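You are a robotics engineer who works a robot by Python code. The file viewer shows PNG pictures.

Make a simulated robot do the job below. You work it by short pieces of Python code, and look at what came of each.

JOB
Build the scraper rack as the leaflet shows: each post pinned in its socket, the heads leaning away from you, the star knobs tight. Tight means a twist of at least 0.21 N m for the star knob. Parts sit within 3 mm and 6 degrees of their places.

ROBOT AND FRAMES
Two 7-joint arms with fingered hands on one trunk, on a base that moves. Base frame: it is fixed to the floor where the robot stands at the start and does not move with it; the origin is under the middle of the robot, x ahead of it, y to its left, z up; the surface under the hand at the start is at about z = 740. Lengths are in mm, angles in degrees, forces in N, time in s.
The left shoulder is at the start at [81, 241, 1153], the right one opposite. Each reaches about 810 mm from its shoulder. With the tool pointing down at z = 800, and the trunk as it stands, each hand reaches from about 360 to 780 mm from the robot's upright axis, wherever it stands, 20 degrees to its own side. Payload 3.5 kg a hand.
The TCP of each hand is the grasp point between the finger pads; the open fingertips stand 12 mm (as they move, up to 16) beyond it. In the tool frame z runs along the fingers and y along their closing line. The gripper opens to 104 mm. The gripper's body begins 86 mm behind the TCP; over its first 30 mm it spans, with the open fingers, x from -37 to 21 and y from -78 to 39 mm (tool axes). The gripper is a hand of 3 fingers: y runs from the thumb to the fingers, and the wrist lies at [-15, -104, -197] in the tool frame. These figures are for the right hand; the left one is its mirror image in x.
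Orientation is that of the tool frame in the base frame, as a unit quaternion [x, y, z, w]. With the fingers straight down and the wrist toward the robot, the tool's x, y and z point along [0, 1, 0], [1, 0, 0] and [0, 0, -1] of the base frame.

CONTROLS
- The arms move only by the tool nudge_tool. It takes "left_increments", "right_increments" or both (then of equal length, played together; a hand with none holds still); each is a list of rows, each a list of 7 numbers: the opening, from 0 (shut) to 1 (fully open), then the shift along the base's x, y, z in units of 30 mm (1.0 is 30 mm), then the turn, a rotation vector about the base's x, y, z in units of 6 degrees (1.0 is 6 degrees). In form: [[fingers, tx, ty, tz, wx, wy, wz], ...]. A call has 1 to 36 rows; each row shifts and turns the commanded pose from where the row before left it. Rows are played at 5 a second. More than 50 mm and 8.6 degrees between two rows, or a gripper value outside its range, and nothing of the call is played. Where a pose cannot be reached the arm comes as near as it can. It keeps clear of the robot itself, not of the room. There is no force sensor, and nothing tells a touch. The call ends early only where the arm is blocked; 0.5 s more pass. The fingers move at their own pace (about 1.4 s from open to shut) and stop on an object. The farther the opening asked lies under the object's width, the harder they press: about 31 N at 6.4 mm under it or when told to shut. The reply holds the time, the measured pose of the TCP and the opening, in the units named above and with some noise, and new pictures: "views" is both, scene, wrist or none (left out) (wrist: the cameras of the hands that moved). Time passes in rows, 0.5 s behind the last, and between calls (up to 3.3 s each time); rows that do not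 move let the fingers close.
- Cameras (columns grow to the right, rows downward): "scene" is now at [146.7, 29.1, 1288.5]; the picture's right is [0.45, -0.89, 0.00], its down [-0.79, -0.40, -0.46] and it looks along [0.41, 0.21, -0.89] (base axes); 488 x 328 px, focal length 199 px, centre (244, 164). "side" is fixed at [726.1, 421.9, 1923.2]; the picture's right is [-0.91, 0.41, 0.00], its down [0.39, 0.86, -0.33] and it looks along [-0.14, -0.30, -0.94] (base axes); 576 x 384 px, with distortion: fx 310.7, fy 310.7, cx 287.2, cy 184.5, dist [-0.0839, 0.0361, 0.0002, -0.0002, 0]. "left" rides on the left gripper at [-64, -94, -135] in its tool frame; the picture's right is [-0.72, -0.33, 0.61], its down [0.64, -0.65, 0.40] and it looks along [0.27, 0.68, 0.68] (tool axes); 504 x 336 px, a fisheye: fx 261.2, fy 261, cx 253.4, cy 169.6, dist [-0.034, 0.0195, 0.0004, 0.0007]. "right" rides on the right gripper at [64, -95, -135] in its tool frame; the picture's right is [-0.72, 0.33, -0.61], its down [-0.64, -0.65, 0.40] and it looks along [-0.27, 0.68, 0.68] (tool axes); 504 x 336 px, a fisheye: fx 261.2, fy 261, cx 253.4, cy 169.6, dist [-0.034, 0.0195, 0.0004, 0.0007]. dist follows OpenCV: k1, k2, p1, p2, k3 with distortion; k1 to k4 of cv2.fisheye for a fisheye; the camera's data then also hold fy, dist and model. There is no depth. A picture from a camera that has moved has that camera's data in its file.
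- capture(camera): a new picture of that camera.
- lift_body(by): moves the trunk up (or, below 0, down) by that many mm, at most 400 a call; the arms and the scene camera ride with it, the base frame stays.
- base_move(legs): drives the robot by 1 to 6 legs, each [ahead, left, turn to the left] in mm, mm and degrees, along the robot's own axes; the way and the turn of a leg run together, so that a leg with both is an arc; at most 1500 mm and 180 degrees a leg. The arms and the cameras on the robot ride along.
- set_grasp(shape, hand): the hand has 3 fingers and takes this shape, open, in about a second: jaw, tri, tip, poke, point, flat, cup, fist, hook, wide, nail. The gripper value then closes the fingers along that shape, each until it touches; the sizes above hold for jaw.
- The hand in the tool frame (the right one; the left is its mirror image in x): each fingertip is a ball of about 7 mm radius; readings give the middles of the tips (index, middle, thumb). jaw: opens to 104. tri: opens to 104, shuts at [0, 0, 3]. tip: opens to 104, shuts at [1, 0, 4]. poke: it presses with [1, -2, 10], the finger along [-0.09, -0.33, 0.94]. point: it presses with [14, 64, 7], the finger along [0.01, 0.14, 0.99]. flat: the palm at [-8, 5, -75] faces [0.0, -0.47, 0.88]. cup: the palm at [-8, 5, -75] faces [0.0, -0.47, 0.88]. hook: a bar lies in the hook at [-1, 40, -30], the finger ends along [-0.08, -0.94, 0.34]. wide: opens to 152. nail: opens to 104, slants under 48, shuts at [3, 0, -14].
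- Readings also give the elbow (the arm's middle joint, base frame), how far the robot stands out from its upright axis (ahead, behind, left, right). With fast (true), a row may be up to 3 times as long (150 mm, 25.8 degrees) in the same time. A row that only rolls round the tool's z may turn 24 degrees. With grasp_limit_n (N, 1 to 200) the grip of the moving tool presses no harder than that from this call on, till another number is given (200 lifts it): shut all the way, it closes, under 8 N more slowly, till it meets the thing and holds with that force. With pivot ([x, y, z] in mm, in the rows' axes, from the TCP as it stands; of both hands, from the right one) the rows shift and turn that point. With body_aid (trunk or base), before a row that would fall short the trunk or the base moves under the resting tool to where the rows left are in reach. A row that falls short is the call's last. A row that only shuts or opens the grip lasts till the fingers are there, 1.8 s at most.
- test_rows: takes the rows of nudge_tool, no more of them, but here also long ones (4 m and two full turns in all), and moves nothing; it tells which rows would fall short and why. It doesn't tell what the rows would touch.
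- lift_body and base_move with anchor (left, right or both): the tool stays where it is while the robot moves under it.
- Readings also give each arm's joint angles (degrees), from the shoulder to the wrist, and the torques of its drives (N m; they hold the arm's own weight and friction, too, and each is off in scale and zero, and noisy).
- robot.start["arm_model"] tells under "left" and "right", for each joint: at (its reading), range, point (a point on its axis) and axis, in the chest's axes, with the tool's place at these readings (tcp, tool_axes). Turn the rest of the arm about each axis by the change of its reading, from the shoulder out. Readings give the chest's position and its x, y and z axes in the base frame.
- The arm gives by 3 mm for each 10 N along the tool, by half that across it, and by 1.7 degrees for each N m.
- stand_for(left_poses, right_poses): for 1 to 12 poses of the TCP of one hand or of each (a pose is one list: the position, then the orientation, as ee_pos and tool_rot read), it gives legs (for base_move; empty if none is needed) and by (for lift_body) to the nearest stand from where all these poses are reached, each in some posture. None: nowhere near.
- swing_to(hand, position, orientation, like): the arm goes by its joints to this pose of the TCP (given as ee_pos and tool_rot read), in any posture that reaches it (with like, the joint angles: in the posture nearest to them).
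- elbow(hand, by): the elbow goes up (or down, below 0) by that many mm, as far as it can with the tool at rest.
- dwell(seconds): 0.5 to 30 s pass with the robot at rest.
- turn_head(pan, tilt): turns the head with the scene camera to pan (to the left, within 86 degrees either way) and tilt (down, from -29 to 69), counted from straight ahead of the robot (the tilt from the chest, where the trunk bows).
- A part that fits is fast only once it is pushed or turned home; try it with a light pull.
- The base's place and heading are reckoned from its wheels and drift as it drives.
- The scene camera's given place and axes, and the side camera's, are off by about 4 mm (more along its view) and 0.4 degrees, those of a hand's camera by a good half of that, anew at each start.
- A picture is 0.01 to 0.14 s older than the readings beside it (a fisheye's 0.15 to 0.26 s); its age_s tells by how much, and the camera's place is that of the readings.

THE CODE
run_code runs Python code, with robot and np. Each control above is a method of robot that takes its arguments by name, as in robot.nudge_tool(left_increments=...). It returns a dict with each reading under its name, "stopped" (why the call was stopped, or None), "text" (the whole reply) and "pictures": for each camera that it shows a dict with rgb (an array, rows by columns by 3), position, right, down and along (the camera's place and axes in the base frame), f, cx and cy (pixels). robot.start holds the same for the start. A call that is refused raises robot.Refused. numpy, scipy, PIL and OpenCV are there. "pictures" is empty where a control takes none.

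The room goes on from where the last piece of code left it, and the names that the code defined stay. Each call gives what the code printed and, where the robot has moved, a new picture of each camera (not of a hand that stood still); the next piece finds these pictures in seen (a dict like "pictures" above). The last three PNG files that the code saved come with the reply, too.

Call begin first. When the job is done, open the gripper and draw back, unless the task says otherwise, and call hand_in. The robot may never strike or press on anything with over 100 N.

Request:
begin()

```text
The code runs in /workdir/runs/start0.
time_s: 0.0
left_ee_pos: [367.2, 458.2, 1011.5]
left_tool_rot: [0.707, 0.707, 0.001, 0.0]
left_gripper_width: 103.4
left_shape: jaw
left_fingertips: [[-5.7, 58.7, 2.9], [11.0, 59.2, 3.8], [0.2, -59.3, 1.9]]
left_joint angles: [-5.2, 58.9, 52.1, 129.4, 73.0, -98.6, 13.4]
left_joint torques: [3.33, 10.1, 3.83, -0.02, -0.06, 0.71, -0.02]
left_elbow: [63.0, 513.3, 1018.6]
right_ee_pos: [409.6, 13.1, 1033.1]
right_tool_rot: [0.707, 0.707, 0.0, 0.0]
right_gripper_width: 103.5
right_shape: jaw
right_fingertips: [[5.9, 58.1, 3.0], [-10.8, 59.0, 4.1], [0.7, -58.9, 1.7]]
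right_joint angles: [104.0, 10.2, -77.4, 121.0, -116.1, 110.5, -77.7]
right_joint torques: [13.82, 0.38, 7.64, -0.5, -0.49, -0.04, -0.02]
right_elbow: [380.9, -268.4, 1181.8]
trunk travel left (down, up): [-250.0, 504.0]
robot x, y, heading: [0.7, 0.5, -0.0]
stands out: [486.0, 240.0, 577.0, 334.0]
chest position: [61.9, 0.0, 1156.7]
chest axes: [[0.9853, 0.0, -0.1709], [0.0, 1.0, 0.0], [0.1709, 0.0, 0.9853]]
head pan, tilt: [27.0, 62.5]
at 0 s; pictures: scene, right, left, side
```

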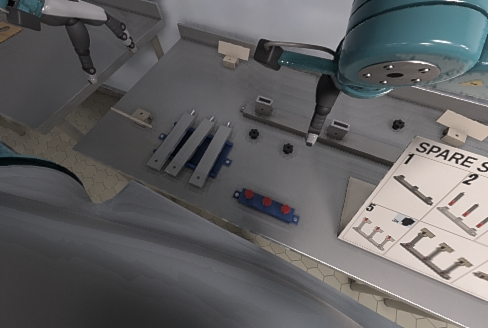

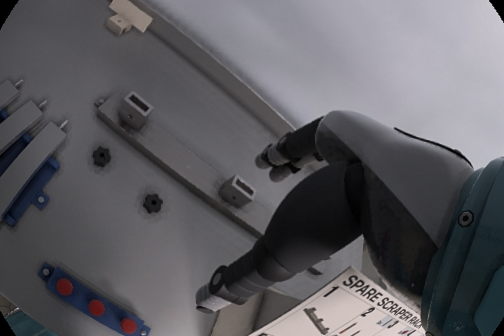

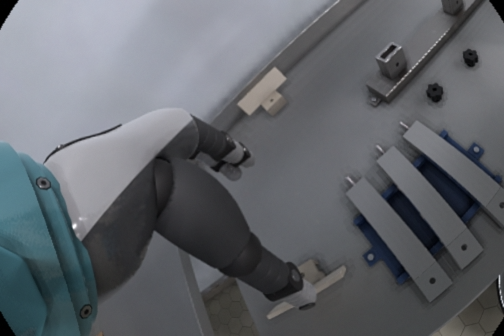

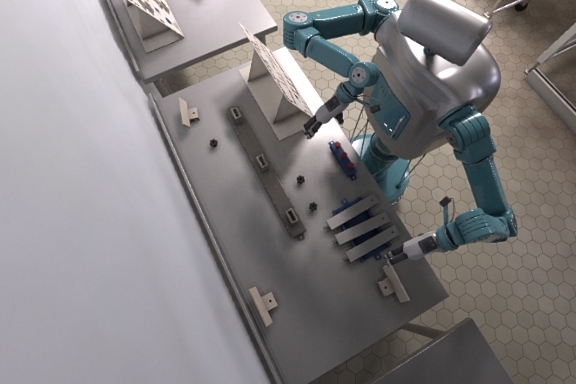

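```python
import numpy as np, cv2
from PIL import Image
print(robot.start.keys())
for k,v in robot.start['pictures'].items():
    print(k,{a:b for a,b in v.items() if a!='rgb'})
print(robot.start['arm_model'])
def save(img,name,s=3,box=None):
    if box is not None:
        img=img[box[1]:box[3],box[0]:box[2]]
    im=cv2.resize(img,None,fx=s,fy=s,interpolation=cv2.INTER_CUBIC)
    Image.fromarray(im).save(name)
save(robot.start['pictures']['side']['rgb'],'side.png',3)
r=robot.turn_head(pan=-25,tilt=50)
save(r['pictures']['scene']['rgb'],'scene.png',3)
print(r['text'])
```

```text
dict_keys(['stopped', 'text', 'time_s', 'left_ee_pos', 'left_tool_rot', 'left_gripper_width', 'left_shape', 'left_fingertips', 'left_joint angles', 'left_joint torques', 'left_elbow', 'right_ee_pos', 'right_tool_rot', 'right_gripper_width', 'right_shape', 'right_fingertips', 'right_joint angles', 'right_joint torques', 'right_elbow', 'trunk travel left (down, up)', 'robot x, y, heading', 'stands out', 'chest position', 'chest axes', 'head pan, tilt', 'pictures', 'arm_model'])
scene {'position': array([ 146.7,   29.1, 1288.5]), 'right': array([ 0.4534, -0.8913,  0.    ]), 'down': array([-0.7903, -0.402 , -0.4624]), 'along': array([ 0.4122,  0.2097, -0.8867]), 'f': 198.7, 'cx': 244.0, 'cy': 164.0, 'age_s': 0.037}
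right {'position': array([ 315.1,   77.3, 1168. ]), 'right': array([ 0.3275, -0.7183,  0.6138]), 'down': array([-0.6524, -0.6418, -0.403 ]), 'along': array([ 0.6835, -0.2685, -0.6788]), 'f': 261.2, 'cx': 253.4, 'cy': 169.6, 'fy': 261.0, 'dist': array([-0.034 ,  0.0195,  0.0004,  0.0007]), 'model': 'fisheye', 'age_s': 0.163}
left {'position': array([ 274. ,  393.5, 1147.1]), 'right': array([-0.3259, -0.7184, -0.6145]), 'down': array([-0.6524,  0.6415, -0.4038]), 'along': array([ 0.6842,  0.2693, -0.6777]), 'f': 261.2, 'cx': 253.4, 'cy': 169.6, 'fy': 261.0, 'dist': array([-0.034 ,  0.0195,  0.0004,  0.0007]), 'model': 'fisheye', 'age_s': 0.225}
side {'position': array([ 726.1,  421.9, 1923.2]), 'right': array([-0.9113,  0.4117,  0.    ]), 'down': array([ 0.3889,  0.8608, -0.3284]), 'along': array([-0.1352, -0.2993, -0.9445]), 'f': 310.7, 'cx': 287.2, 'cy': 184.5, 'fy': 310.7, 'dist': array([-0.0839,  0.0361,  0.0002, -0.0002,  0.    ]), 'model': 'radial', 'age_s': 0.05}
{'left': {'at': [-5.16, 58.88, 52.09, 129.44, 72.97, -98.59, 13.38], 'range': [[-66.0, 170.0], [-23.0, 147.0], [-147.0, 147.0], [2.0, 144.0], [-164.0, 164.0], [-115.0, 115.0], [-172.0, 172.0]], 'point': [[20.0, 173.5, 0.0], [20.0, 240.5, 0.0], [15.8, 318.0, -46.6], [25.3, 510.4, -137.5], [85.5, 516.5, -66.0], [189.4, 473.1, 86.1], [229.5, 473.1, 48.5]], 'axis': [[0.0, -1.0, 0.0], [0.9959, 0.0, -0.09], [0.0465, -0.8561, 0.5147], [0.7384, -0.3176, -0.5949], [-0.5491, 0.229, -0.8038], [-0.158, -0.9728, -0.1692], [-0.7295, -0.0005, 0.6839]], 'slides': [False, False, False, False, False, False, False], 'tcp': [326.1, 458.1, -90.4], 'tool_axes': [[-0.0002, 1.0, 0.0005], [0.9853, 0.0001, 0.171], [0.171, 0.0005, -0.9853]]}, 'right': {'at': [104.03, 10.23, -77.43, 120.97, -116.06, 110.54, -77.69], 'range': [[-66.0,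 170.0], [-23.0, 147.0], [-147.0, 147.0], [2.0, 144.0], [-164.0, 164.0], [-115.0, 115.0], [-172.0, 172.0]], 'point': [[20.0, -173.5, 0.0], [20.0, -240.5, 0.0], [106.4, -256.6, 21.6], [311.3, -266.5, 79.2], [301.6, -175.2, 97.2], [227.3, -2.0, 115.1], [267.4, -2.0, 77.5]], 'axis': [[0.0, -1.0, 0.0], [0.2424, 0.0, -0.9702], [0.9548, -0.1776, 0.2385], [-0.2741, -0.2142, 0.9375], [-0.3923, 0.915, 0.0944], [-0.6684, -0.2131, -0.7126], [0.7294, -0.0001, -0.6841]], 'slides': [False, False, False, False, False, False, False], 'tcp': [363.9, 13.1, -61.4], 'tool_axes': [[0.0001, 1.0, 0.0], [0.9853, -0.0001, 0.1708], [0.1708, 0.0, -0.9853]]}}
time_s: 1.6
left_ee_pos: [367.2, 458.2, 1011.5]
left_tool_rot: [0.707, 0.707, 0.001, 0.0]
left_gripper_width: 103.4
left_shape: jaw
left_fingertips: [[-5.7, 58.7, 2.9], [11.0, 59.2, 3.8], [0.2, -59.3, 1.9]]
left_joint angles: [-5.2, 58.9, 52.1, 129.4, 73.0, -98.6, 13.4]
left_joint torques: [3.01, 9.77, 3.89, 0.15, -0.06, 0.7, -0.04]
left_elbow: [63.0, 513.3, 1018.6]
right_ee_pos: [409.5, 13.1, 1033.1]
right_tool_rot: [0.707, 0.707, 0.0, 0.0]
right_gripper_width: 103.5
right_shape: jaw
right_fingertips: [[5.9, 58.1, 3.0], [-10.8, 59.0, 4.1], [0.7, -58.9, 1.7]]
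right_joint angles: [104.0, 10.2, -77.4, 121.0, -116.1, 110.5, -77.7]
right_joint torques: [13.81, 0.27, 7.63, -0.64, -0.5, -0.05, -0.02]
right_elbow: [382.8, -268.4, 1181.2]
trunk travel left (down, up): [-250.0, 504.0]
robot x, y, heading: [0.7, 0.5, -0.0]
stands out: [486.0, 240.0, 577.0, 334.0]
chest position: [61.9, 0.0, 1156.7]
chest axes: [[0.9853, 0.0, -0.1709], [0.0, 1.0, 0.0], [0.1709, 0.0, 0.9853]]
head pan, tilt: [-25.1, 49.9]
at 2 s; pictures: scene, side, side.png, scene.png
```

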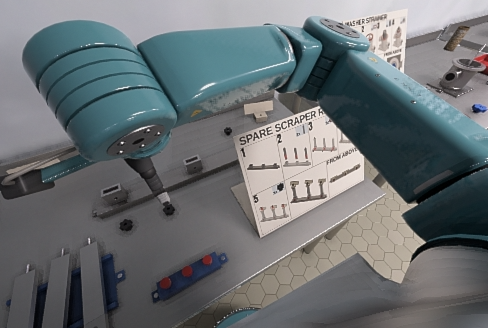

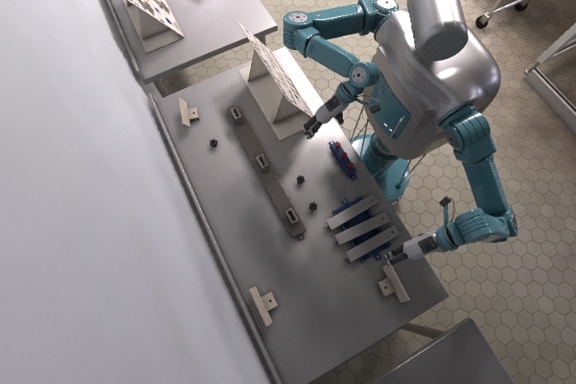

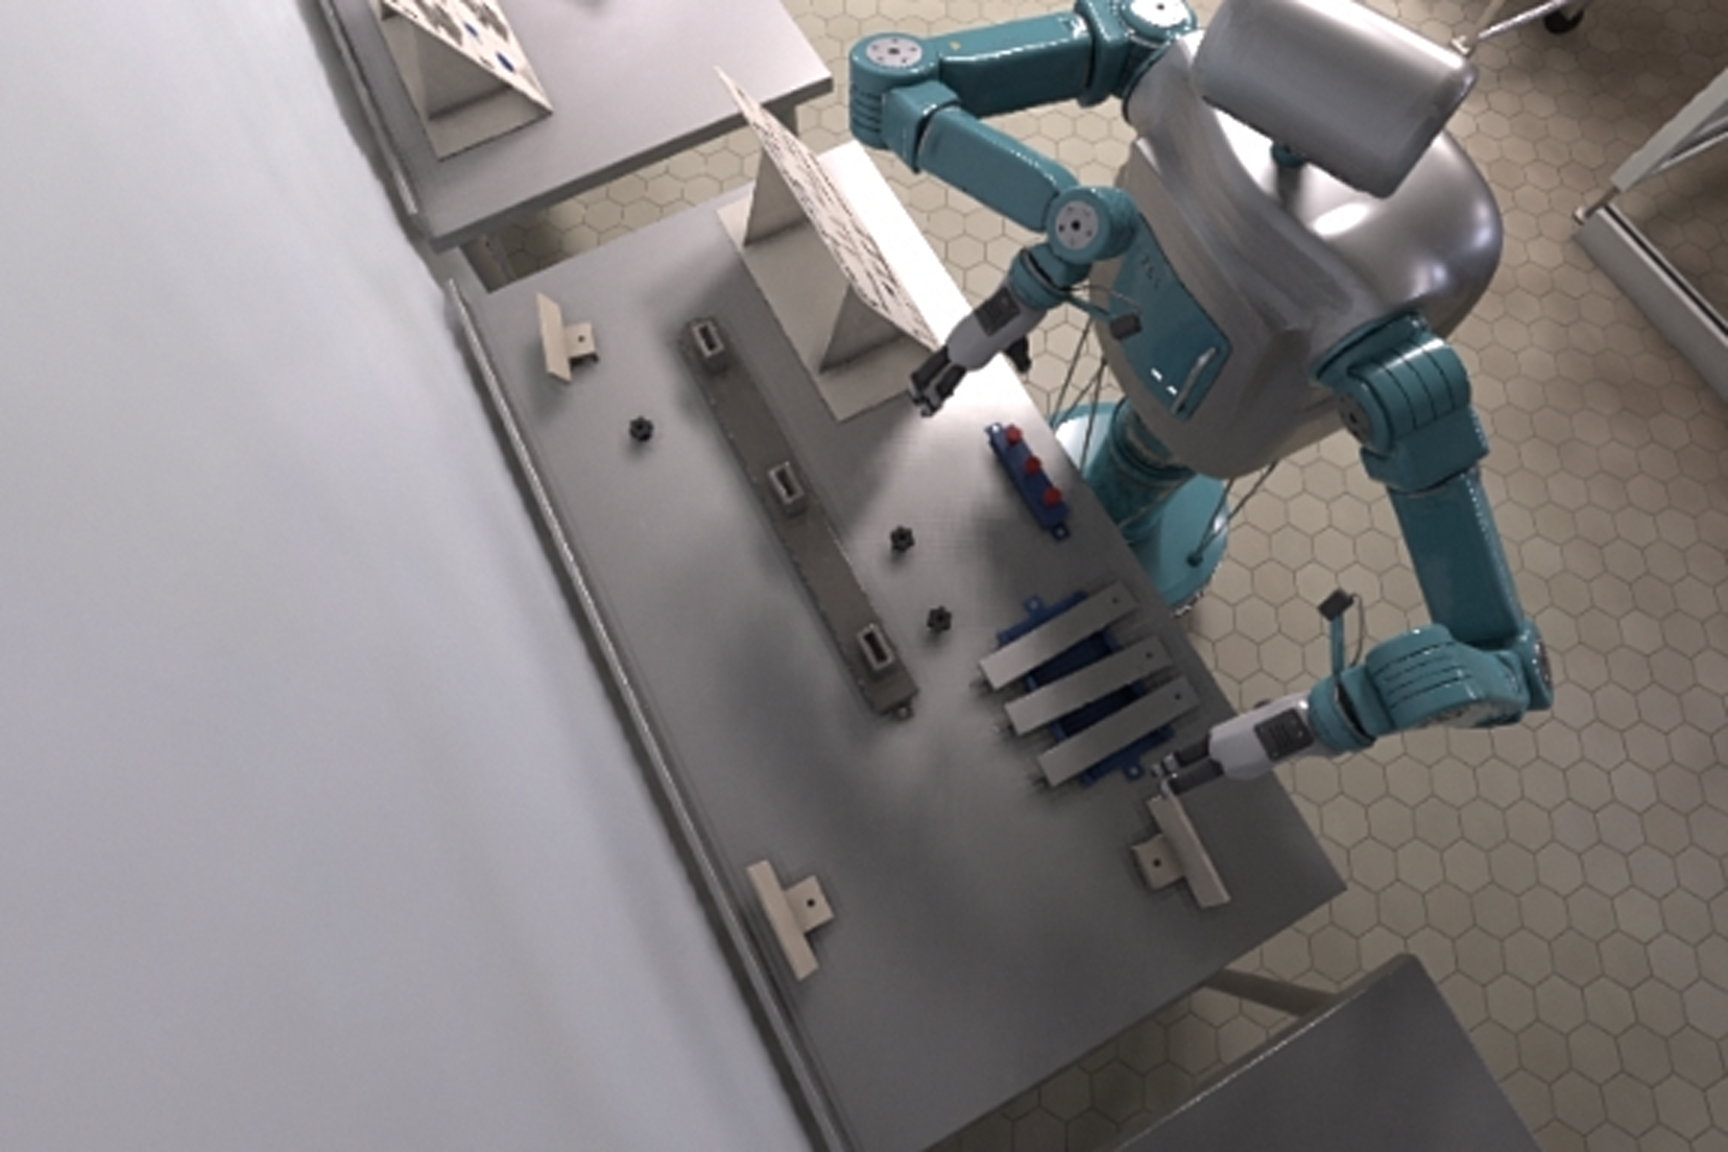

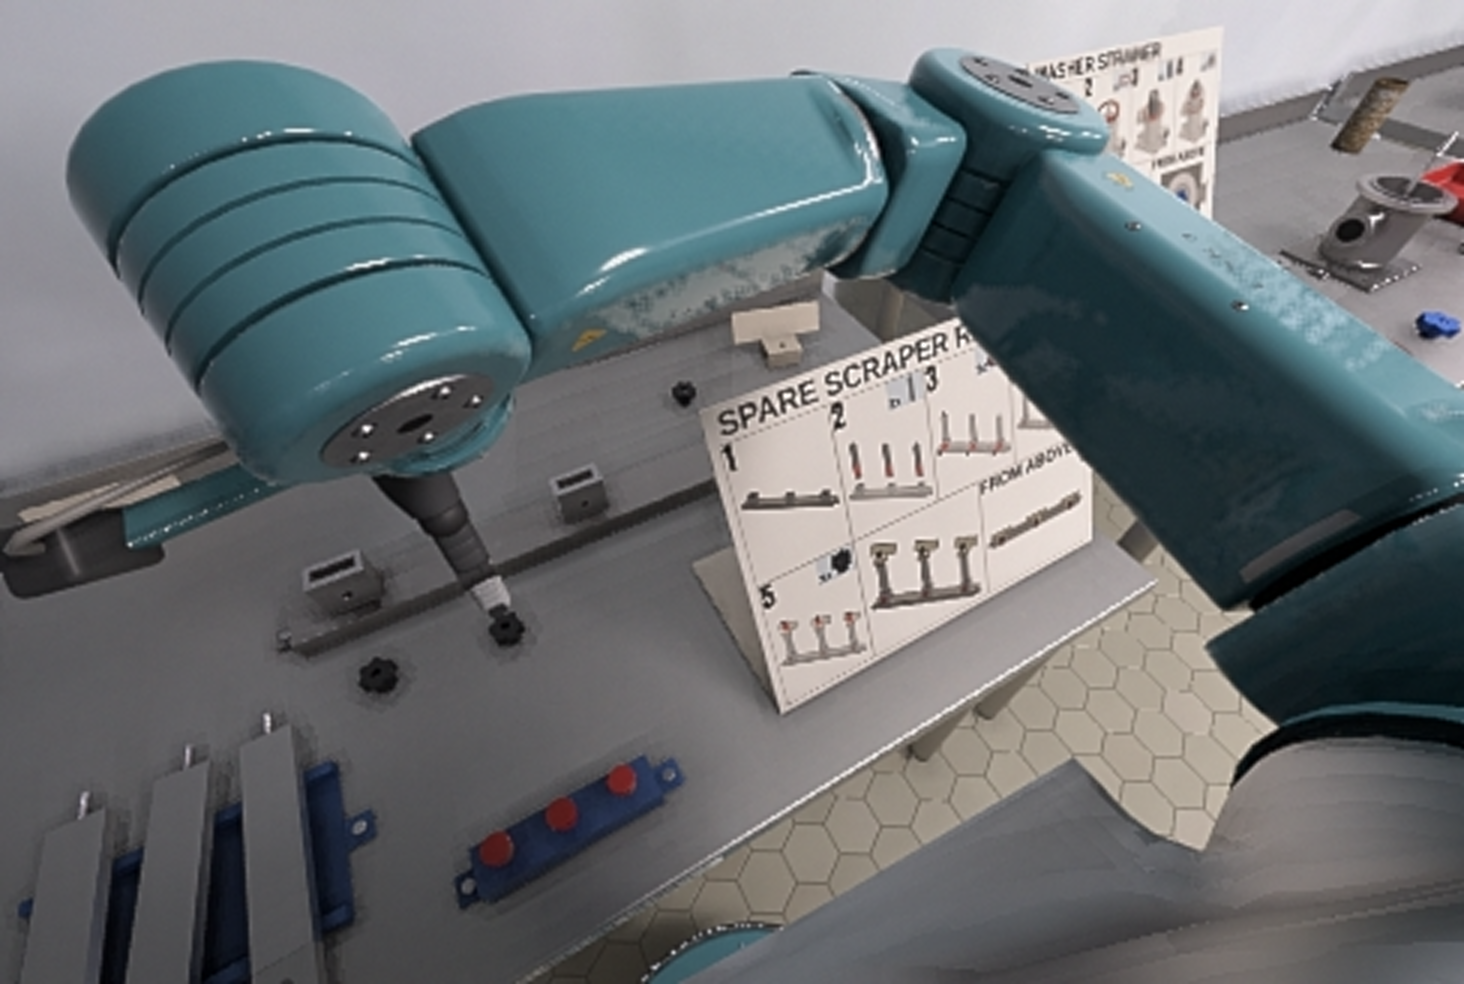

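```python
from scipy.spatial.transform import Rotation as Rot
from scipy.optimize import least_squares
np.set_printoptions(precision=1,suppress=True,linewidth=160)
def camR(c): return np.array([c['right'],c['down'],c['along']],float)
def Kmat(c): return np.array([[c['f'],0,c['cx']],[0,c.get('fy',c['f']),c['cy']],[0,0,1.]])
def ray(c,uv):
    p=np.array(uv,float).reshape(1,1,2)
    m=c.get('model')
    if m=='fisheye':
        x=(uv[0]-c['cx'])/c['f']; y=(uv[1]-c['cy'])/c['fy']; td=np.hypot(x,y); k=c['dist']; t=td
        for i in range(20):
            t=td/(1+k[0]*t**2+k[1]*t**4+k[2]*t**6+k[3]*t**8)
        d=np.array([np.sin(t)*x/max(td,1e-9),np.sin(t)*y/max(td,1e-9),np.cos(t)])
    elif m=='radial':
        q=cv2.undistortPoints(p,Kmat(c),np.array(c['dist'])).ravel(); d=np.array([q[0],q[1],1])
    else:
        d=np.array([(uv[0]-c['cx'])/c['f'],(uv[1]-c['cy'])/c['f'],1])
    d=camR(c).T@d
    return d/np.linalg.norm(d)
def proj(c,P):
    P=np.atleast_2d(np.array(P,float)); q=(P-c['position'])@camR(c).T
    m=c.get('model')
    if m=='fisheye':
        r=np.hypot(q[:,0],q[:,1]); t=np.arctan2(r,q[:,2]); k=c['dist']
        td=t*(1+k[0]*t**2+k[1]*t**4+k[2]*t**6+k[3]*t**8); s=td/np.maximum(r,1e-9)
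        return np.c_[c['f']*q[:,0]*s+c['cx'],c['fy']*q[:,1]*s+c['cy']]
    x=q[:,0]/q[:,2]; y=q[:,1]/q[:,2]
    if m=='radial':
        k1,k2,p1,p2,k3=c['dist']; r2=x*x+y*y; g=1+k1*r2+k2*r2**2+k3*r2**3
        x,y=x*g+2*p1*x*y+p2*(r2+2*x*x), y*g+p1*(r2+2*y*y)+2*p2*x*y
    return np.c_[c['f']*x+c['cx'],c.get('fy',c['f'])*y+c['cy']]
def onz(c,uv,z):
    d=ray(c,uv); return c['position']+d*(z-c['position'][2])/d[2]
def onplane(c,uv,p0,n):
    d=ray(c,uv); n=np.array(n,float); return c['position']+d*((np.array(p0)-c['position'])@n)/(d@n)
def tri(*obs):
    A=np.zeros((3,3));b=np.zeros(3)
    for c,uv in obs:
        d=ray(c,uv); M=np.eye(3)-np.outer(d,d); A+=M; b+=M@c['position']
    P=np.linalg.solve(A,b)
    return P,[float(np.round(np.linalg.norm(proj(c,P)[0]-uv),1)) for c,uv in obs]
S0=robot.start['pictures']
sd=S0['side']; sc=r['pictures']['scene']
def u3(x,y,s=3,ox=0,oy=0): return ((x+.5)/s-.5+ox,(y+.5)/s-.5+oy)
for n,a,b in [('knobA',(938,618),(378,675)),('knobB',(902,538),(505,628)),('knobC',(641,429),(683,392)),('sockL',(875,645),(333,571)),('sockM',(785,480),(575,481)),
   ('pin1',(1052,496),(496,847)),('pin2',(1032,465),(562,813)),('pin3',(1014,434),(622,778)),('headR hole',(580,339),(783,345)),('leafTL',None,None)]:
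    if a: print(n,tri((sd,u3(*a)),(sc,u3(*b))))
for n,a,z in [('sockR',(706,337),790),('headL1',(810,903),765),('headL2',(1158,862),765),('post1 hole',(1116,600),770),('post2',(1149,655),770),('post3',(1178,695),770),('post1 top',(988,673),770),('post2 top',(1012,720),770),('post3 top',(1047,769),770),('tableFL',(1346,886),740),('tableBR',(485,293),740),('tableFR',(862,145),740),('leafbase',(838,420),740),('leafbase',(718,208),740)]:
    print(n,onz(sd,u3(*a),z))
```

```text
knobA (array([508.5, 172.6, 765.8]), [0.4, 0.6])
knobB (array([504.8,  54.7, 768.7]), [0.5, 0.7])
knobC (array([ 764.8, -240.1,  765.3]), [0.1, 0.0])
sockL (array([602.9, 183.2, 819.2]), [0.4, 0.5])
sockM (array([617.2, -59.9, 820.7]), [0.4, 0.5])
pin1 (array([307.7,  92. , 800.1]), [0.7, 1.6])
pin2 (array([310. ,  41.8, 799.1]), [0.6, 1.1])
pin3 (array([312.7,  -7.2, 804.1]), [0.7, 1.3])
headR hole (array([ 797.1, -413.1,  768.3]), [0.1, 0.1])
sockR [ 631.5 -324.4  790. ]
headL1 [795.3 424.8 765. ]
headL2 [398.3 556.  765. ]
post1 hole [287.4 248.6 770. ]
post2 [284.5 330.1 770. ]
post3 [276.4 390.3 770. ]
post1 top [482.2 265.2 770. ]
post2 top [481.7 330.6 770. ]
post3 top [470. 402. 770.]
tableFL [193.2 683.9 740. ]
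tableBR [ 906.6 -573.3  740. ]
tableFR [ 269.1 -591.9  740. ]
leafbase [ 505.4 -151.4  740. ]
leafbase [ 526.5 -570.2  740. ]
at 2 s; pictures: none, as the robot has not moved
```

```python
ST=dict(r)
GR={'left':1.0,'right':1.0}
def upd(r):
    global ST
    ST.update({k:v for k,v in r.items() if k!='pictures'})
    if r.get('stopped'): print('STOPPED:',r['stopped'])
    return r
def pos(h): return np.array(ST[h+'_ee_pos'],float)
def rot(h): return Rot.from_quat(ST[h+'_tool_rot'])
def show(h):
    M=rot(h).as_matrix()
    print(h,'pos',pos(h),'w',ST[h+'_gripper_width'],'x',np.round(M[:,0],3).tolist(),'y',np.round(M[:,1],3).tolist(),'z',np.round(M[:,2],3).tolist(),'\n   q',ST[h+'_joint angles'],'tq',ST[h+'_joint torques'],'elb',ST[h+'_elbow'],'t',ST['time_s'])
DOWN=Rot.from_matrix(np.array([[0,1,0],[1,0,0],[0,0,-1]]).T)
def Rz(a): return Rot.from_euler('z',a,degrees=True)
def Ry(a): return Rot.from_euler('y',a,degrees=True)
def Rx(a): return Rot.from_euler('x',a,degrees=True)
def mkrows(p0,R0,p1,R1,g,step=30,astep=6):
    d=np.array(p1,float)-p0; w=(R1*R0.inv()).as_rotvec(degrees=True)
    n=int(max(1,np.ceil(np.linalg.norm(d)/step),np.ceil(np.linalg.norm(w)/astep)))
    return [[float(g)]+list(map(float,d/n/30))+list(map(float,w/n/6)) for i in range(n)]
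def play(h,rows,views='none',**kw):
    r=None
    for i in range(0,len(rows),36):
        r=upd(robot.nudge_tool(**{h+'_increments':rows[i:i+36]},views=views,**kw))
        if r.get('stopped'): break
    GR[h]=rows[-1][0]
    return r
def goto(h,p=None,R=None,g=None,step=30,astep=6,**kw):
    if p is None: p=pos(h)
    if R is None: R=rot(h)
    if g is None: g=GR[h]
    r=play(h,mkrows(pos(h),rot(h),p,R,g,step,astep),**kw)
    e=pos(h)-p; ea=(rot(h)*R.inv()).magnitude()*57.3
    if np.linalg.norm(e)>3 or ea>1.5: print('  goto err',e,round(ea,1)); 
    return r
def test(h,wps,p0=None,R0=None):
    p0=pos(h) if p0 is None else p0; R0=rot(h) if R0 is None else R0
    rows=[]
    for p,R in wps:
        rows+=mkrows(p0,R0,p,R,GR[h],200,45); p0=np.array(p,float);R0=R
    t=robot.test_rows(**{h+'_increments':rows}); return t['text']
def cap(n):
    r=robot.capture(camera=n); return r['pictures'][n]
print(test('right',[([410,-250,1150],DOWN)]))
print(test('right',[([410,-250,1150],DOWN),([380,-380,1150],DOWN)]))
print(tri((sd,u3(718,66)),(sc,u3(1085,290))))
print(onz(sc,u3(782,712),742),onz(sc,u3(1093,540),742))
print(onplane(sc,u3(700,408),[0,-160,0],[0.04,1,0]))
```

```text
every row is in reach
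right fingertips at the last pose, as now bent (base frame): [[468.0, -244.0, 1147.0], [469.0, -261.0, 1146.0], [351.0, -250.0, 1148.0]]
every row is in reach
right fingertips at the last pose, as now bent (base frame): [[438.0, -374.0, 1147.0], [439.0, -391.0, 1146.0], [321.0, -380.0, 1148.0]]
(array([ 488. , -569.7,  992.6]), [1.8, 2.8])
[ 324.9 -161.3  742. ] [ 347.9 -580.6  742. ]
[ 550.2 -182.   931.8]
at 2 s; pictures: scene, side
```

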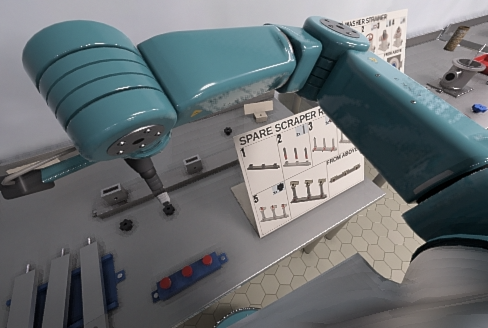

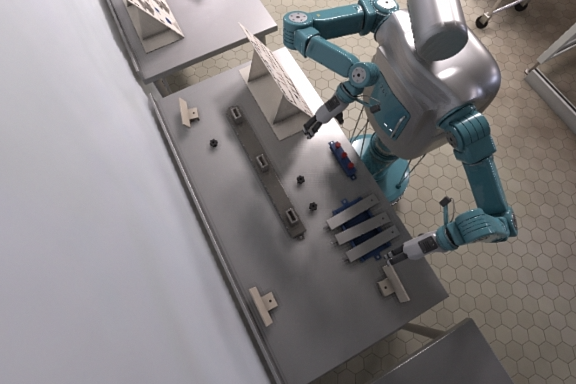

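```python
goto('right',[410,13,1100],DOWN)
goto('right',[380,-380,1100],DOWN,step=40)
show('right')
c=cap('right'); save(c['rgb'],'a.png',3)
```

```text
goto err [-1.6  1.3  4.6] 0.2
right pos [ 378.4 -378.7 1104.6] w 103.5 x [-0.003, 1.0, 0.001] y [1.0, 0.003, 0.001] z [0.001, 0.001, -1.0] 
   q [115.9, 94.9, -71.1, 132.6, -89.7, 87.6, -142.0] tq [5.62, -1.65, 6.78, -1.3, -0.3, -0.52, 0.04] elb [77.1, -543.3, 1167.3] t 5.3
at 5 s; pictures: scene, right, side, a.png
```

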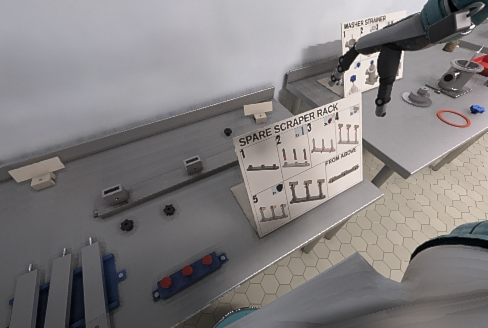

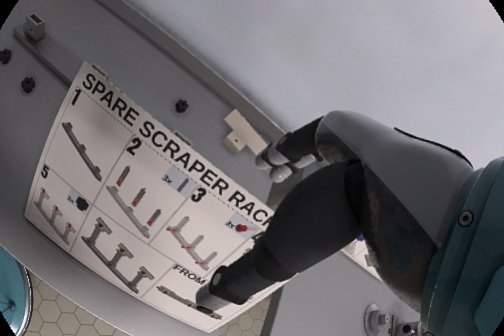

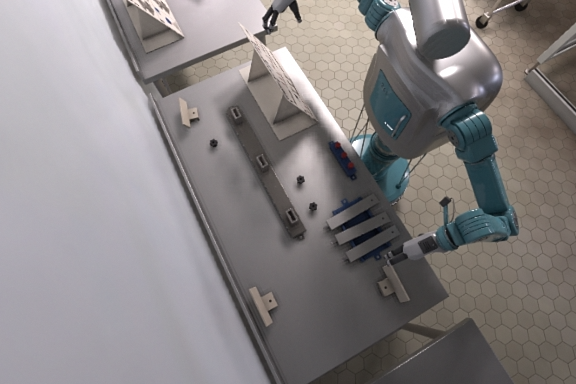

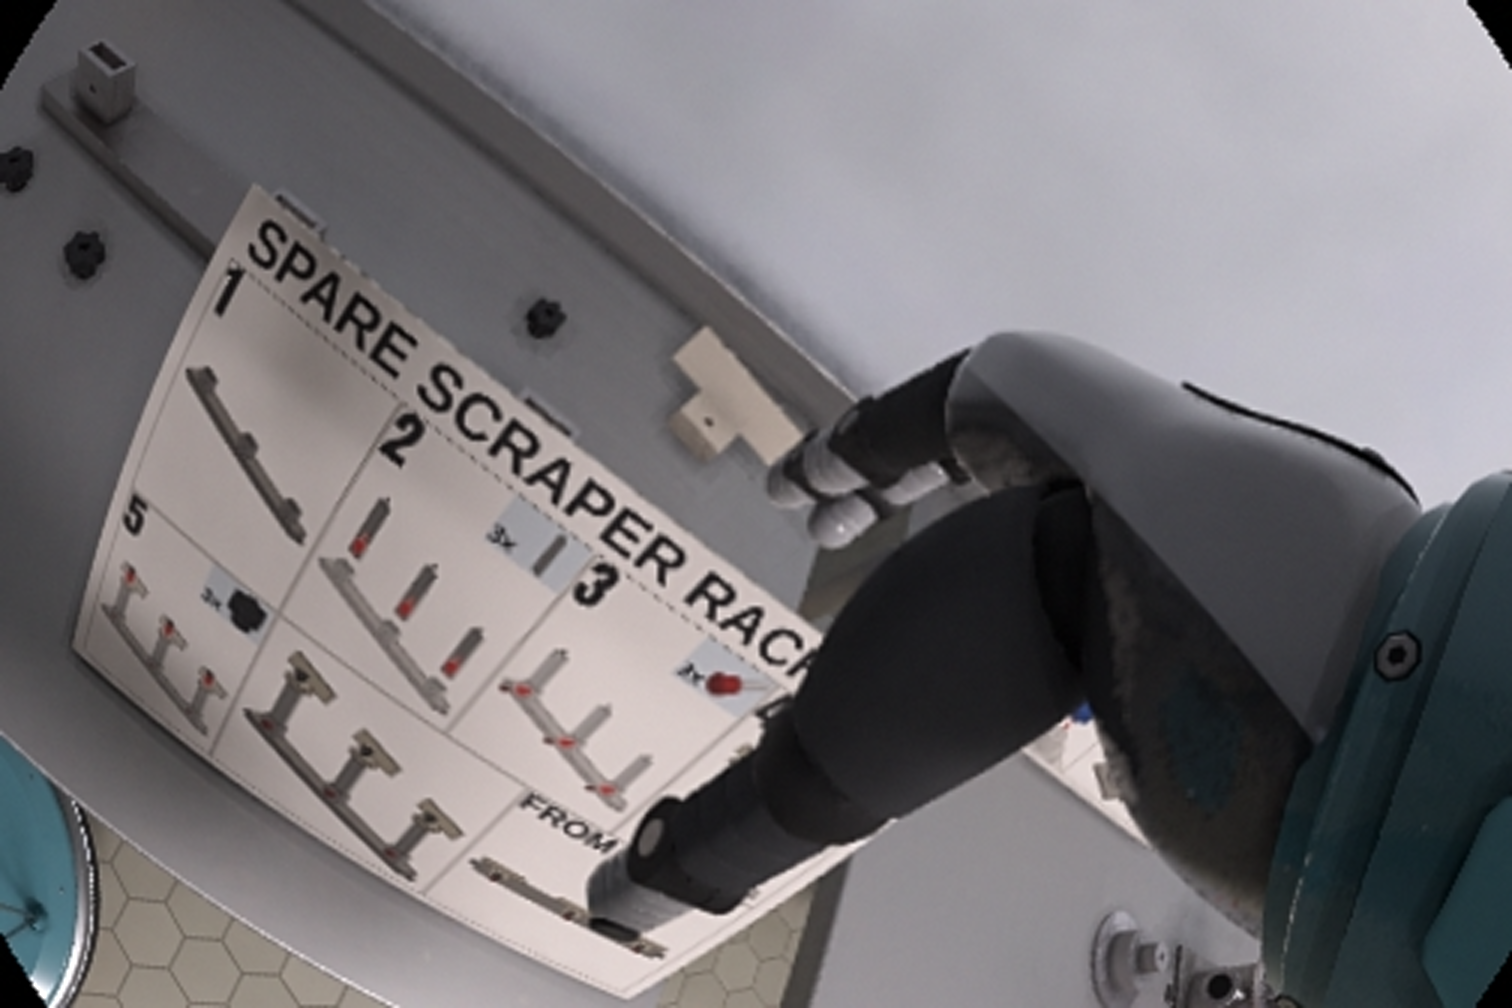

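```python
TL=tri((c,u3(255,184)),(sc,u3(700,408)));BL=tri((c,u3(75,650)),(sc,u3(782,712)));BR=tri((c,u3(625,997)),(sc,u3(1093,540)))
print(TL,BL,BR)
TL,BL,BR=TL[0],BL[0],BR[0]
def rect(c,O,U,V,W,H,s=3):
    # O top-left, U right unit, V down unit, W,H mm, s px/mm
    uu,vv=np.meshgrid((np.arange(int(W*s))+.5)/s,(np.arange(int(H*s))+.5)/s)
    P=np.array(O)+uu.reshape(-1,1)*np.array(U)+vv.reshape(-1,1)*np.array(V)
    q=proj(c,P).astype(np.float32)
    return cv2.remap(c['rgb'],q[:,0].reshape(uu.shape),q[:,1].reshape(uu.shape),cv2.INTER_CUBIC)
U=(BR-BL)/np.linalg.norm(BR-BL); V=(BL-TL)/np.linalg.norm(BL-TL)
print(test('right',[([330,-560,1100],DOWN),([300,-560,960],DOWN)]))
```

```text
(array([ 469.8, -152.2, 1005.8]), [1.7, 0.9]) (array([ 321.6, -162.7,  741.2]), [2.0, 1.4]) (array([ 346.6, -581.7,  741.8]), [0.7, 0.5])
right hand would fall short: row 1, 2 (row 1: joint 7 at its end (1 is at the shoulder); short by 47.0 mm and 0.0 degrees; another posture of the arm reaches the last pose; with body_aid the robot looks for a place from which the rows are in reach)
right fingertips at the last pose, as now bent (base frame): [[358.0, -554.0, 955.0], [359.0, -571.0, 954.0], [241.0, -560.0, 956.0]]
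at 5 s; pictures: scene, side
```

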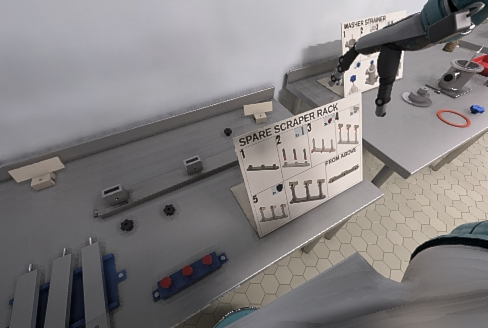

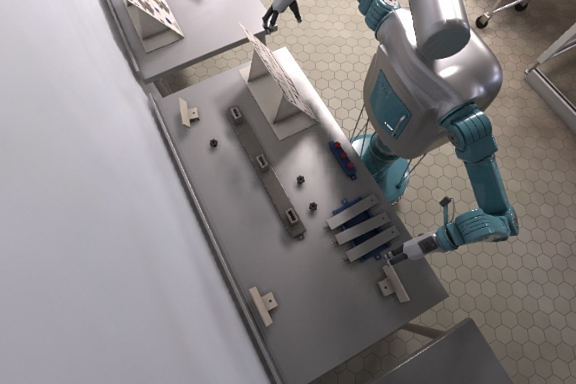

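```python
AM=robot.start['arm_model']
def chest(): return np.array(ST['chest position'],float), np.array(ST['chest axes'],float).T
def fk(h,q,ch=None,full=False):
    m=AM[h]; R=np.eye(3); t=np.zeros(3); pts=[]; axs=[]
    for i in range(7):
        a=np.array(m['axis'][i]); a=a/np.linalg.norm(a); p=np.array(m['point'][i])
        pts.append(R@p+t); axs.append(R@a)
        Ri=Rot.from_rotvec(a*np.radians(q[i]-m['at'][i])).as_matrix()
        t=R@(p-Ri@p)+t; R=R@Ri
    P=R@np.array(m['tcp'])+t; M=R@np.array(m['tool_axes']).T
    cp,cR=ch if ch is not None else chest()
    if full: return cR@P+cp, cR@M, np.array(pts)@cR.T+cp, np.array(axs)@cR.T
    return cR@P+cp, Rot.from_matrix(cR@M)
print(fk('right',ST['right_joint angles'])[0],pos('right'),fk('right',ST['right_joint angles'],full=True)[2])
def ik(h,p,R,q0,ch=None,iters=60,margin=3):
    lo,hi=np.array(AM[h]['range']).T; lo=lo+margin; hi=hi-margin
    q=np.clip(np.array(q0,float),lo,hi); Rm=R.as_matrix()
    for it in range(iters):
        P,M,pts,axs=fk(h,q,ch,True)
        e=np.r_[np.array(p)-P,200*Rot.from_matrix(Rm@M.T).as_rotvec()]
        if np.linalg.norm(e)<0.3: break
        J=np.vstack([np.cross(axs,P-pts).T,200*axs.T])
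        free=np.ones(7,bool)
        for k in range(3):
            Jf=J*free
            dq=np.degrees(Jf.T@np.linalg.solve(Jf@Jf.T+100*np.eye(6),e))
            bad=((q<=lo+1e-6)&(dq<0))|((q>=hi-1e-6)&(dq>0))
            if not (bad&free).any(): break
            free&=~bad
        m=np.abs(dq).max()
        if m>15: dq*=15/m
        q=np.clip(q+dq,lo,hi)
    return q,np.linalg.norm(e)
def iks(h,p,R,ch=None,n=25,seed=0):
    lo,hi=np.array(AM[h]['range']).T; rs=np.random.RandomState(seed); out=[]
    for i in range(n):
        q,e=ik(h,p,R,lo+(hi-lo)*rs.rand(7),ch)
        if e<1:
            out.append((float(np.minimum(q-lo,hi-q).min()),q,fk(h,q,ch,True)[2][3]))
    out.sort(key=lambda a:-a[0]); return out
for p,R in [([330,-500,1000],Rz(-15)*DOWN),([340,-480,980],Ry(-20)*DOWN),([360,-480,980],Rz(-15)*Ry(-20)*DOWN)]:
    print(test('right',[([p[0],p[1],1100],R),(p,R)]))
```

```text
[ 378.2 -378.9 1104.2] [ 378.4 -378.7 1104.6] [[  79.3 -173.2 1158.9]
 [  79.3 -240.2 1158.9]
 [  71.9 -330.4 1156.8]
 [  77.9 -543.  1168.3]
 [ 150.3 -510.9 1218.2]
 [ 274.1 -394.5 1301.6]
 [ 307.1 -394.4 1257.7]]
every row is in reach
right fingertips at the last pose, as now bent (base frame): [[387.0, -510.0, 995.0], [384.0, -526.0, 994.0], [273.0, -485.0, 996.0]]
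right hand would fall short: row 2 (row 2: joint 7 at its end (1 is at the shoulder); short by 101.0 mm and 0.0 degrees; another posture of the arm reaches the last pose; with body_aid the robot looks for a place from which the rows are in reach)
right fingertips at the last pose, as now bent (base frame): [[395.0, -474.0, 995.0], [397.0, -491.0, 994.0], [285.0, -480.0, 956.0]]
every row is in reach
right fingertips at the last pose, as now bent (base frame): [[415.0, -489.0, 995.0], [412.0, -506.0, 994.0], [307.0, -466.0, 956.0]]
at 5 s; pictures: scene, side
```

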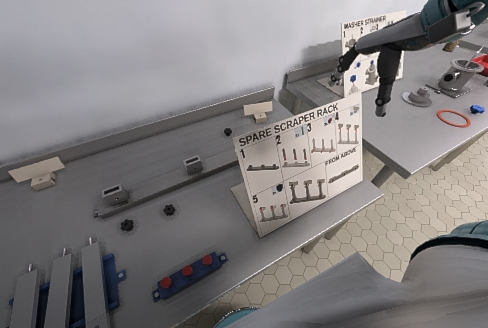

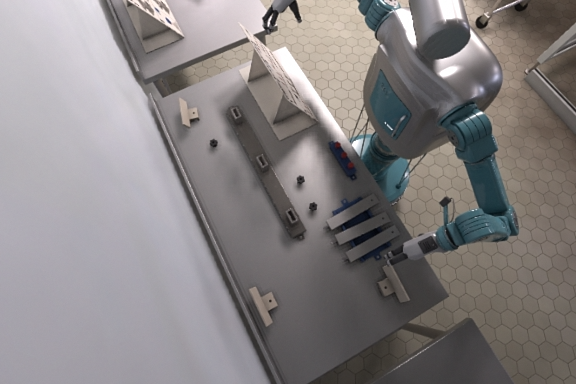

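```python
R=Rz(-15)*Ry(-20)*DOWN
goto('right',[355,-490,1100],R)
goto('right',[355,-490,990],R)
show('right')
c=cap('right'); 
Image.fromarray(rect(c,TL,U,V,420,305,3.6)).save('a.png')
```

```text
goto err [-2.1 -1.  -2. ] 0.3
  goto err [ 3.9  0.2 -0.4] 0.6
right pos [ 358.9 -489.8  989.6] w 103.8 x [0.253, 0.968, 0.006] y [0.907, -0.239, 0.348] z [0.338, -0.083, -0.938] 
   q [120.1, 130.2, -104.3, 140.4, -125.5, 50.2, -146.0] tq [-0.12, -2.02, 6.97, 0.65, -0.28, -0.71, -0.04] elb [-81.5, -488.2, 1088.4] t 8.1
at 8 s; pictures: scene, right, side, a.png
```

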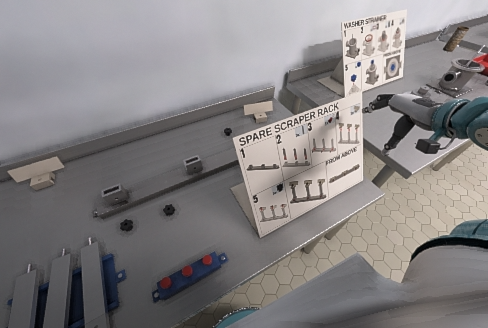

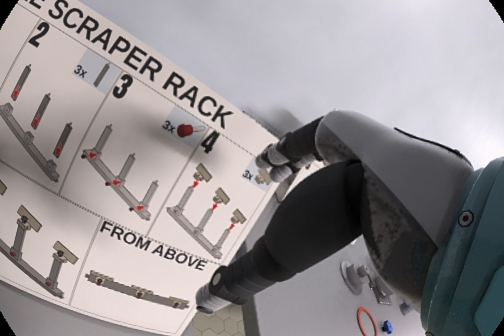

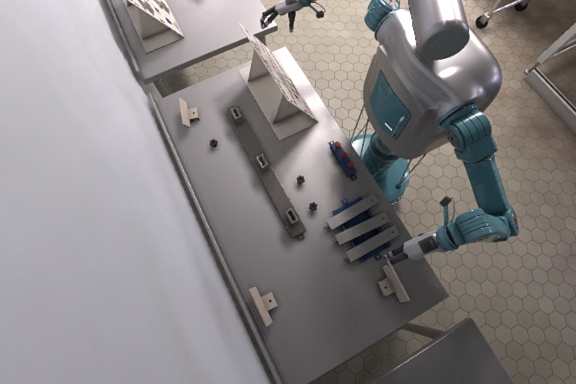

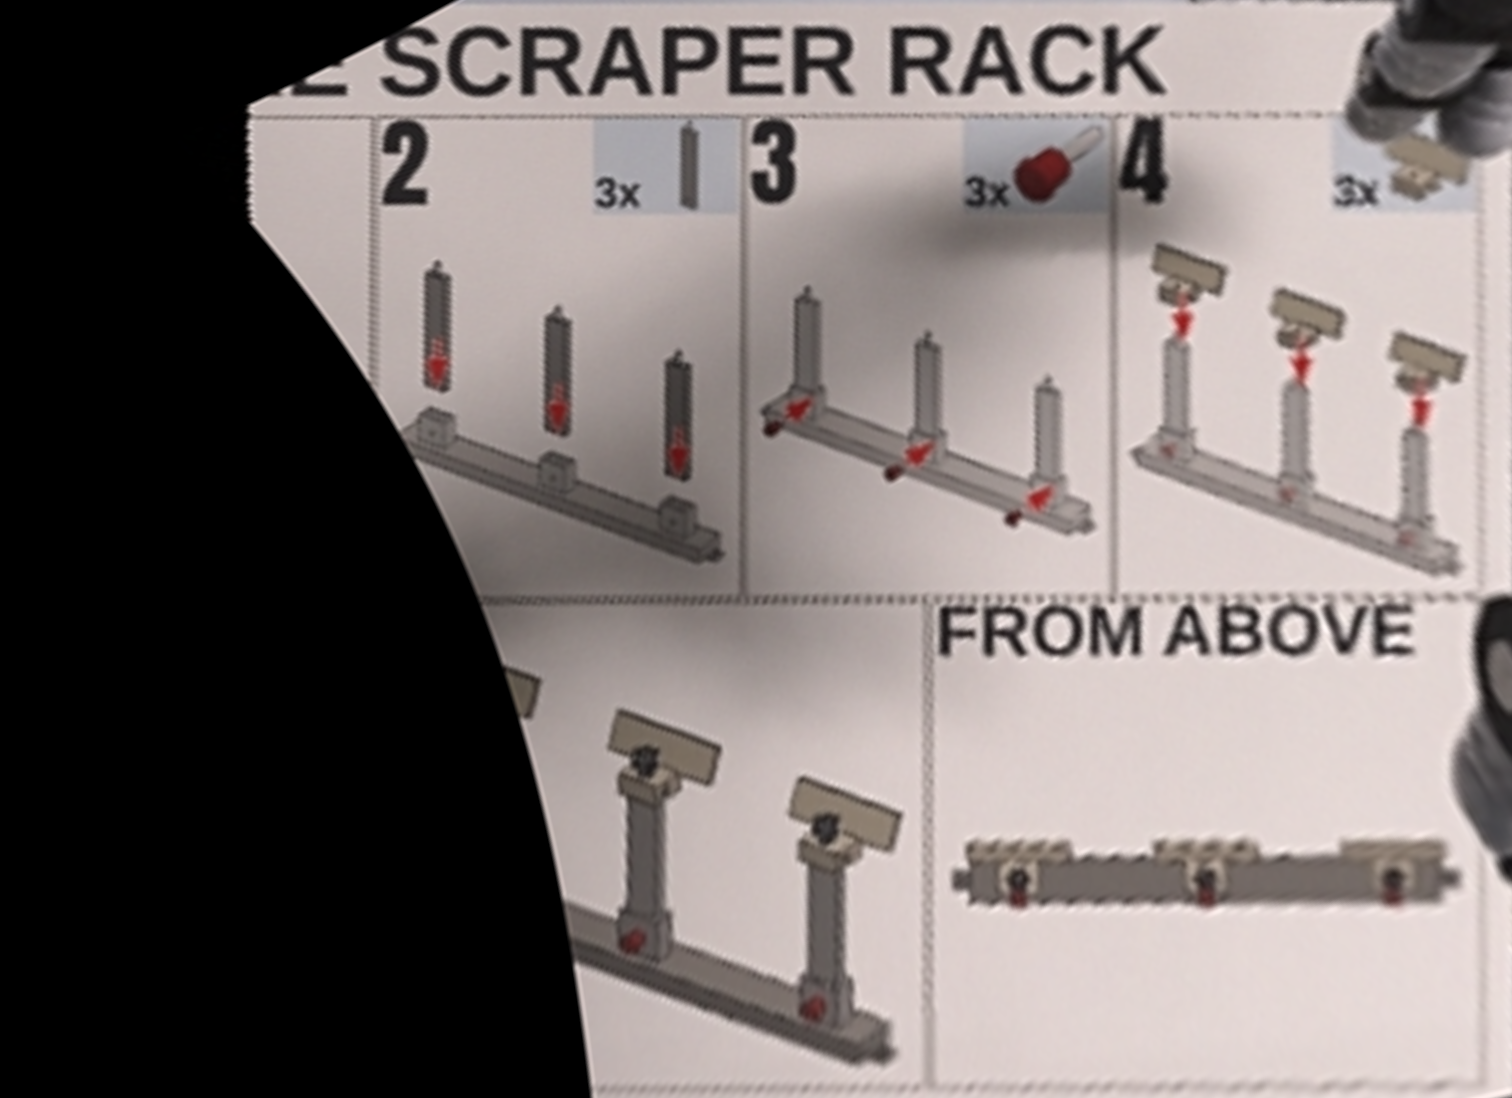

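```python
R=Rz(-8)*Ry(-5)*DOWN
print(test('right',[([370,-350,1000],R)]))
goto('right',[370,-350,1000],R)
show('right')
c=cap('right'); 
Image.fromarray(rect(c,TL,U,V,300,305,4)).save('a.png')
```

```text
right hand would fall short: row 1 (row 1: joint 4 at its end (1 is at the shoulder); short by 114.0 mm and 13.0 degrees; the last pose is in reach with the trunk moved by -150.0 mm; with body_aid the robot looks for a place from which the rows are in reach)
right fingertips at the last pose, as now bent (base frame): [[426.0, -352.0, 1002.0], [425.0, -369.0, 1001.0], [310.0, -341.0, 993.0]]
  goto err [  -7.2 -112.5   -9.1] 13.4
right pos [ 362.8 -462.5  990.9] w 103.8 x [0.236, 0.972, 0.002] y [0.928, -0.226, 0.296] z [0.288, -0.068, -0.955] 
   q [119.3, 126.1, -102.9, 143.7, -125.6, 55.6, -140.9] tq [-0.34, -2.13, 6.99, 0.45, -0.23, -0.81, -0.05] elb [-61.7, -503.3, 1096.4] t 8.9
at 9 s; pictures: scene, right, side, a.png
```

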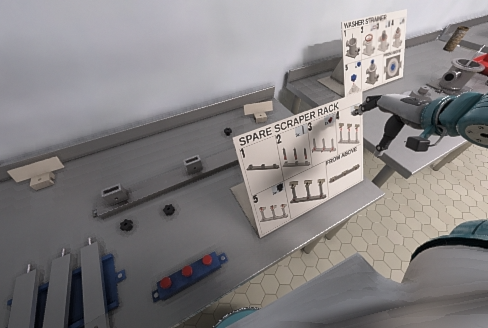

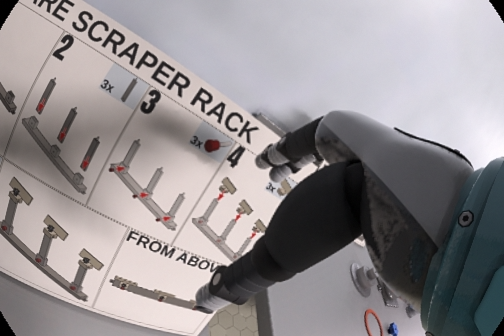

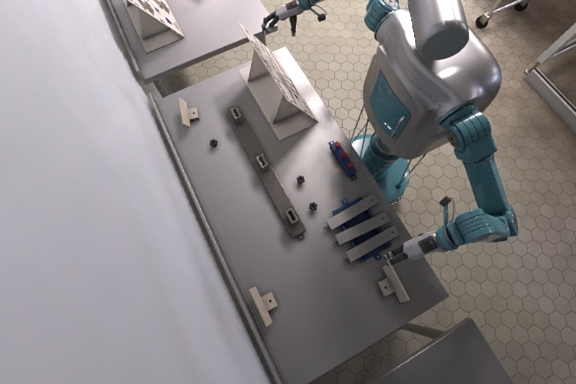

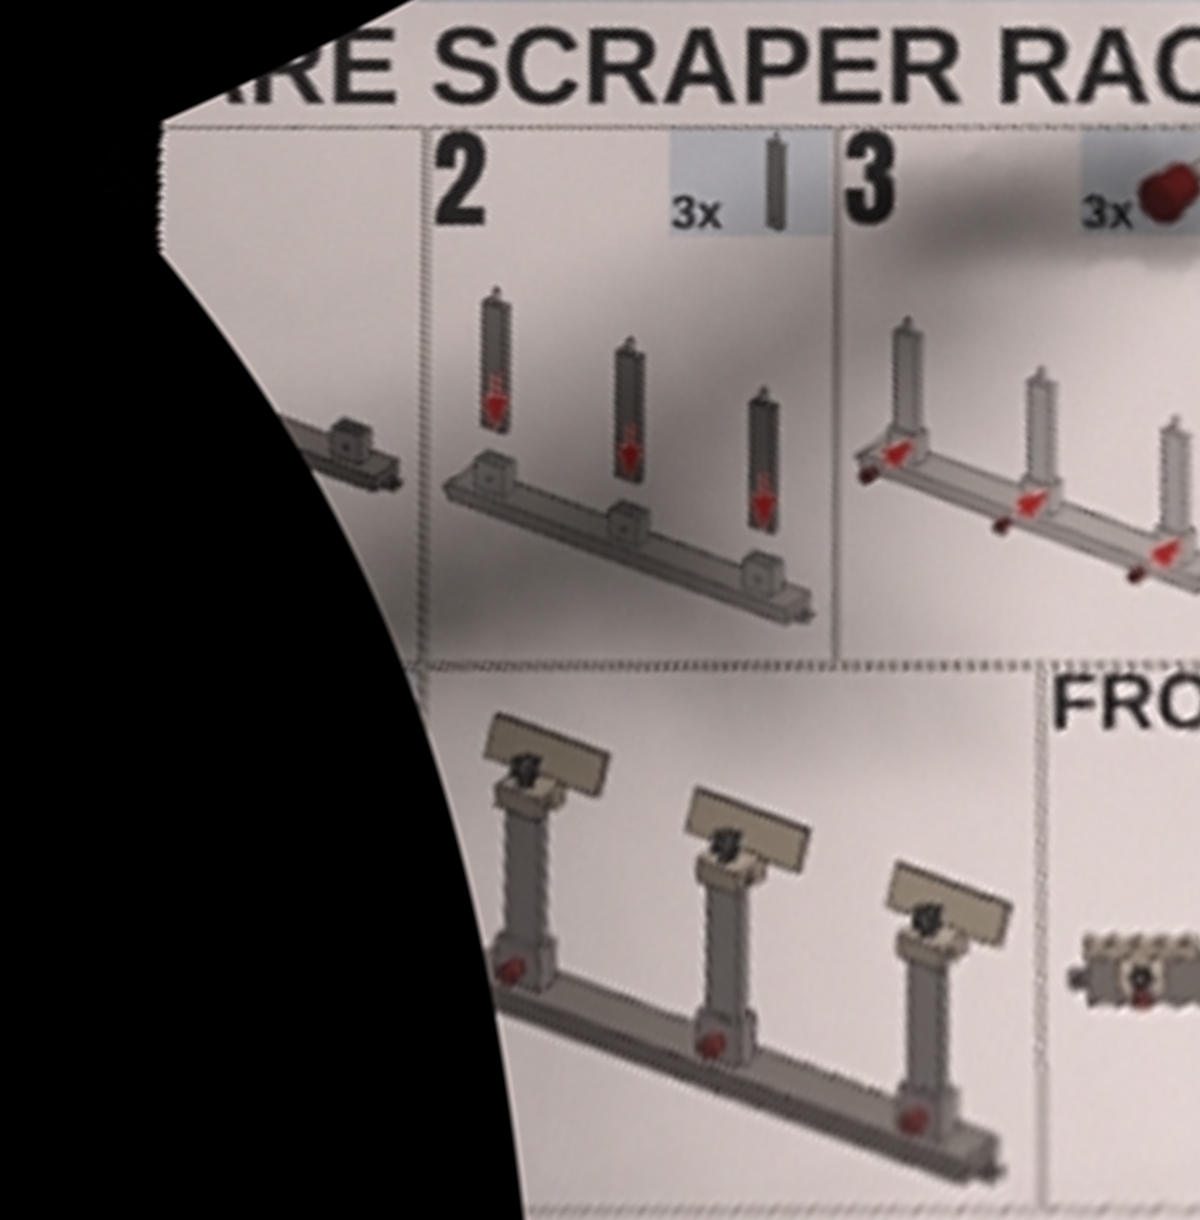

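```python
def ok(h,wps):
    t=test(h,wps)
    if not t.startswith('every row is in reach'):
        print('TEST:',t.split('\n')[0]); return False
    return True
def path(h,wps,**kw):
    if not ok(h,wps): raise RuntimeError('unreachable')
    for p,R in wps: goto(h,p,R,**kw)
path('right',[([370,-465,1100],Rz(-13)*Ry(-15)*DOWN),([430,-380,1120],DOWN),([520,-60,1100],DOWN)])
show('right')
robot.turn_head(pan=0,tilt=55)
```

```text
goto err [-2.8  1.6 -0.2] 0.5
  goto err [0.9 1.  4.5] 0.2
right pos [ 520.9  -59.  1104.5] w 103.8 x [-0.003, 1.0, 0.003] y [1.0, 0.003, 0.0] z [-0.0, 0.003, -1.0] 
   q [118.0, 24.7, -83.2, 104.1, -106.8, 92.8, -102.1] tq [15.23, 0.35, 8.09, -1.06, -0.56, -0.39, 0.05] elb [352.0, -340.5, 1246.2] t 14.3
at 16 s; pictures: scene, right, side
```

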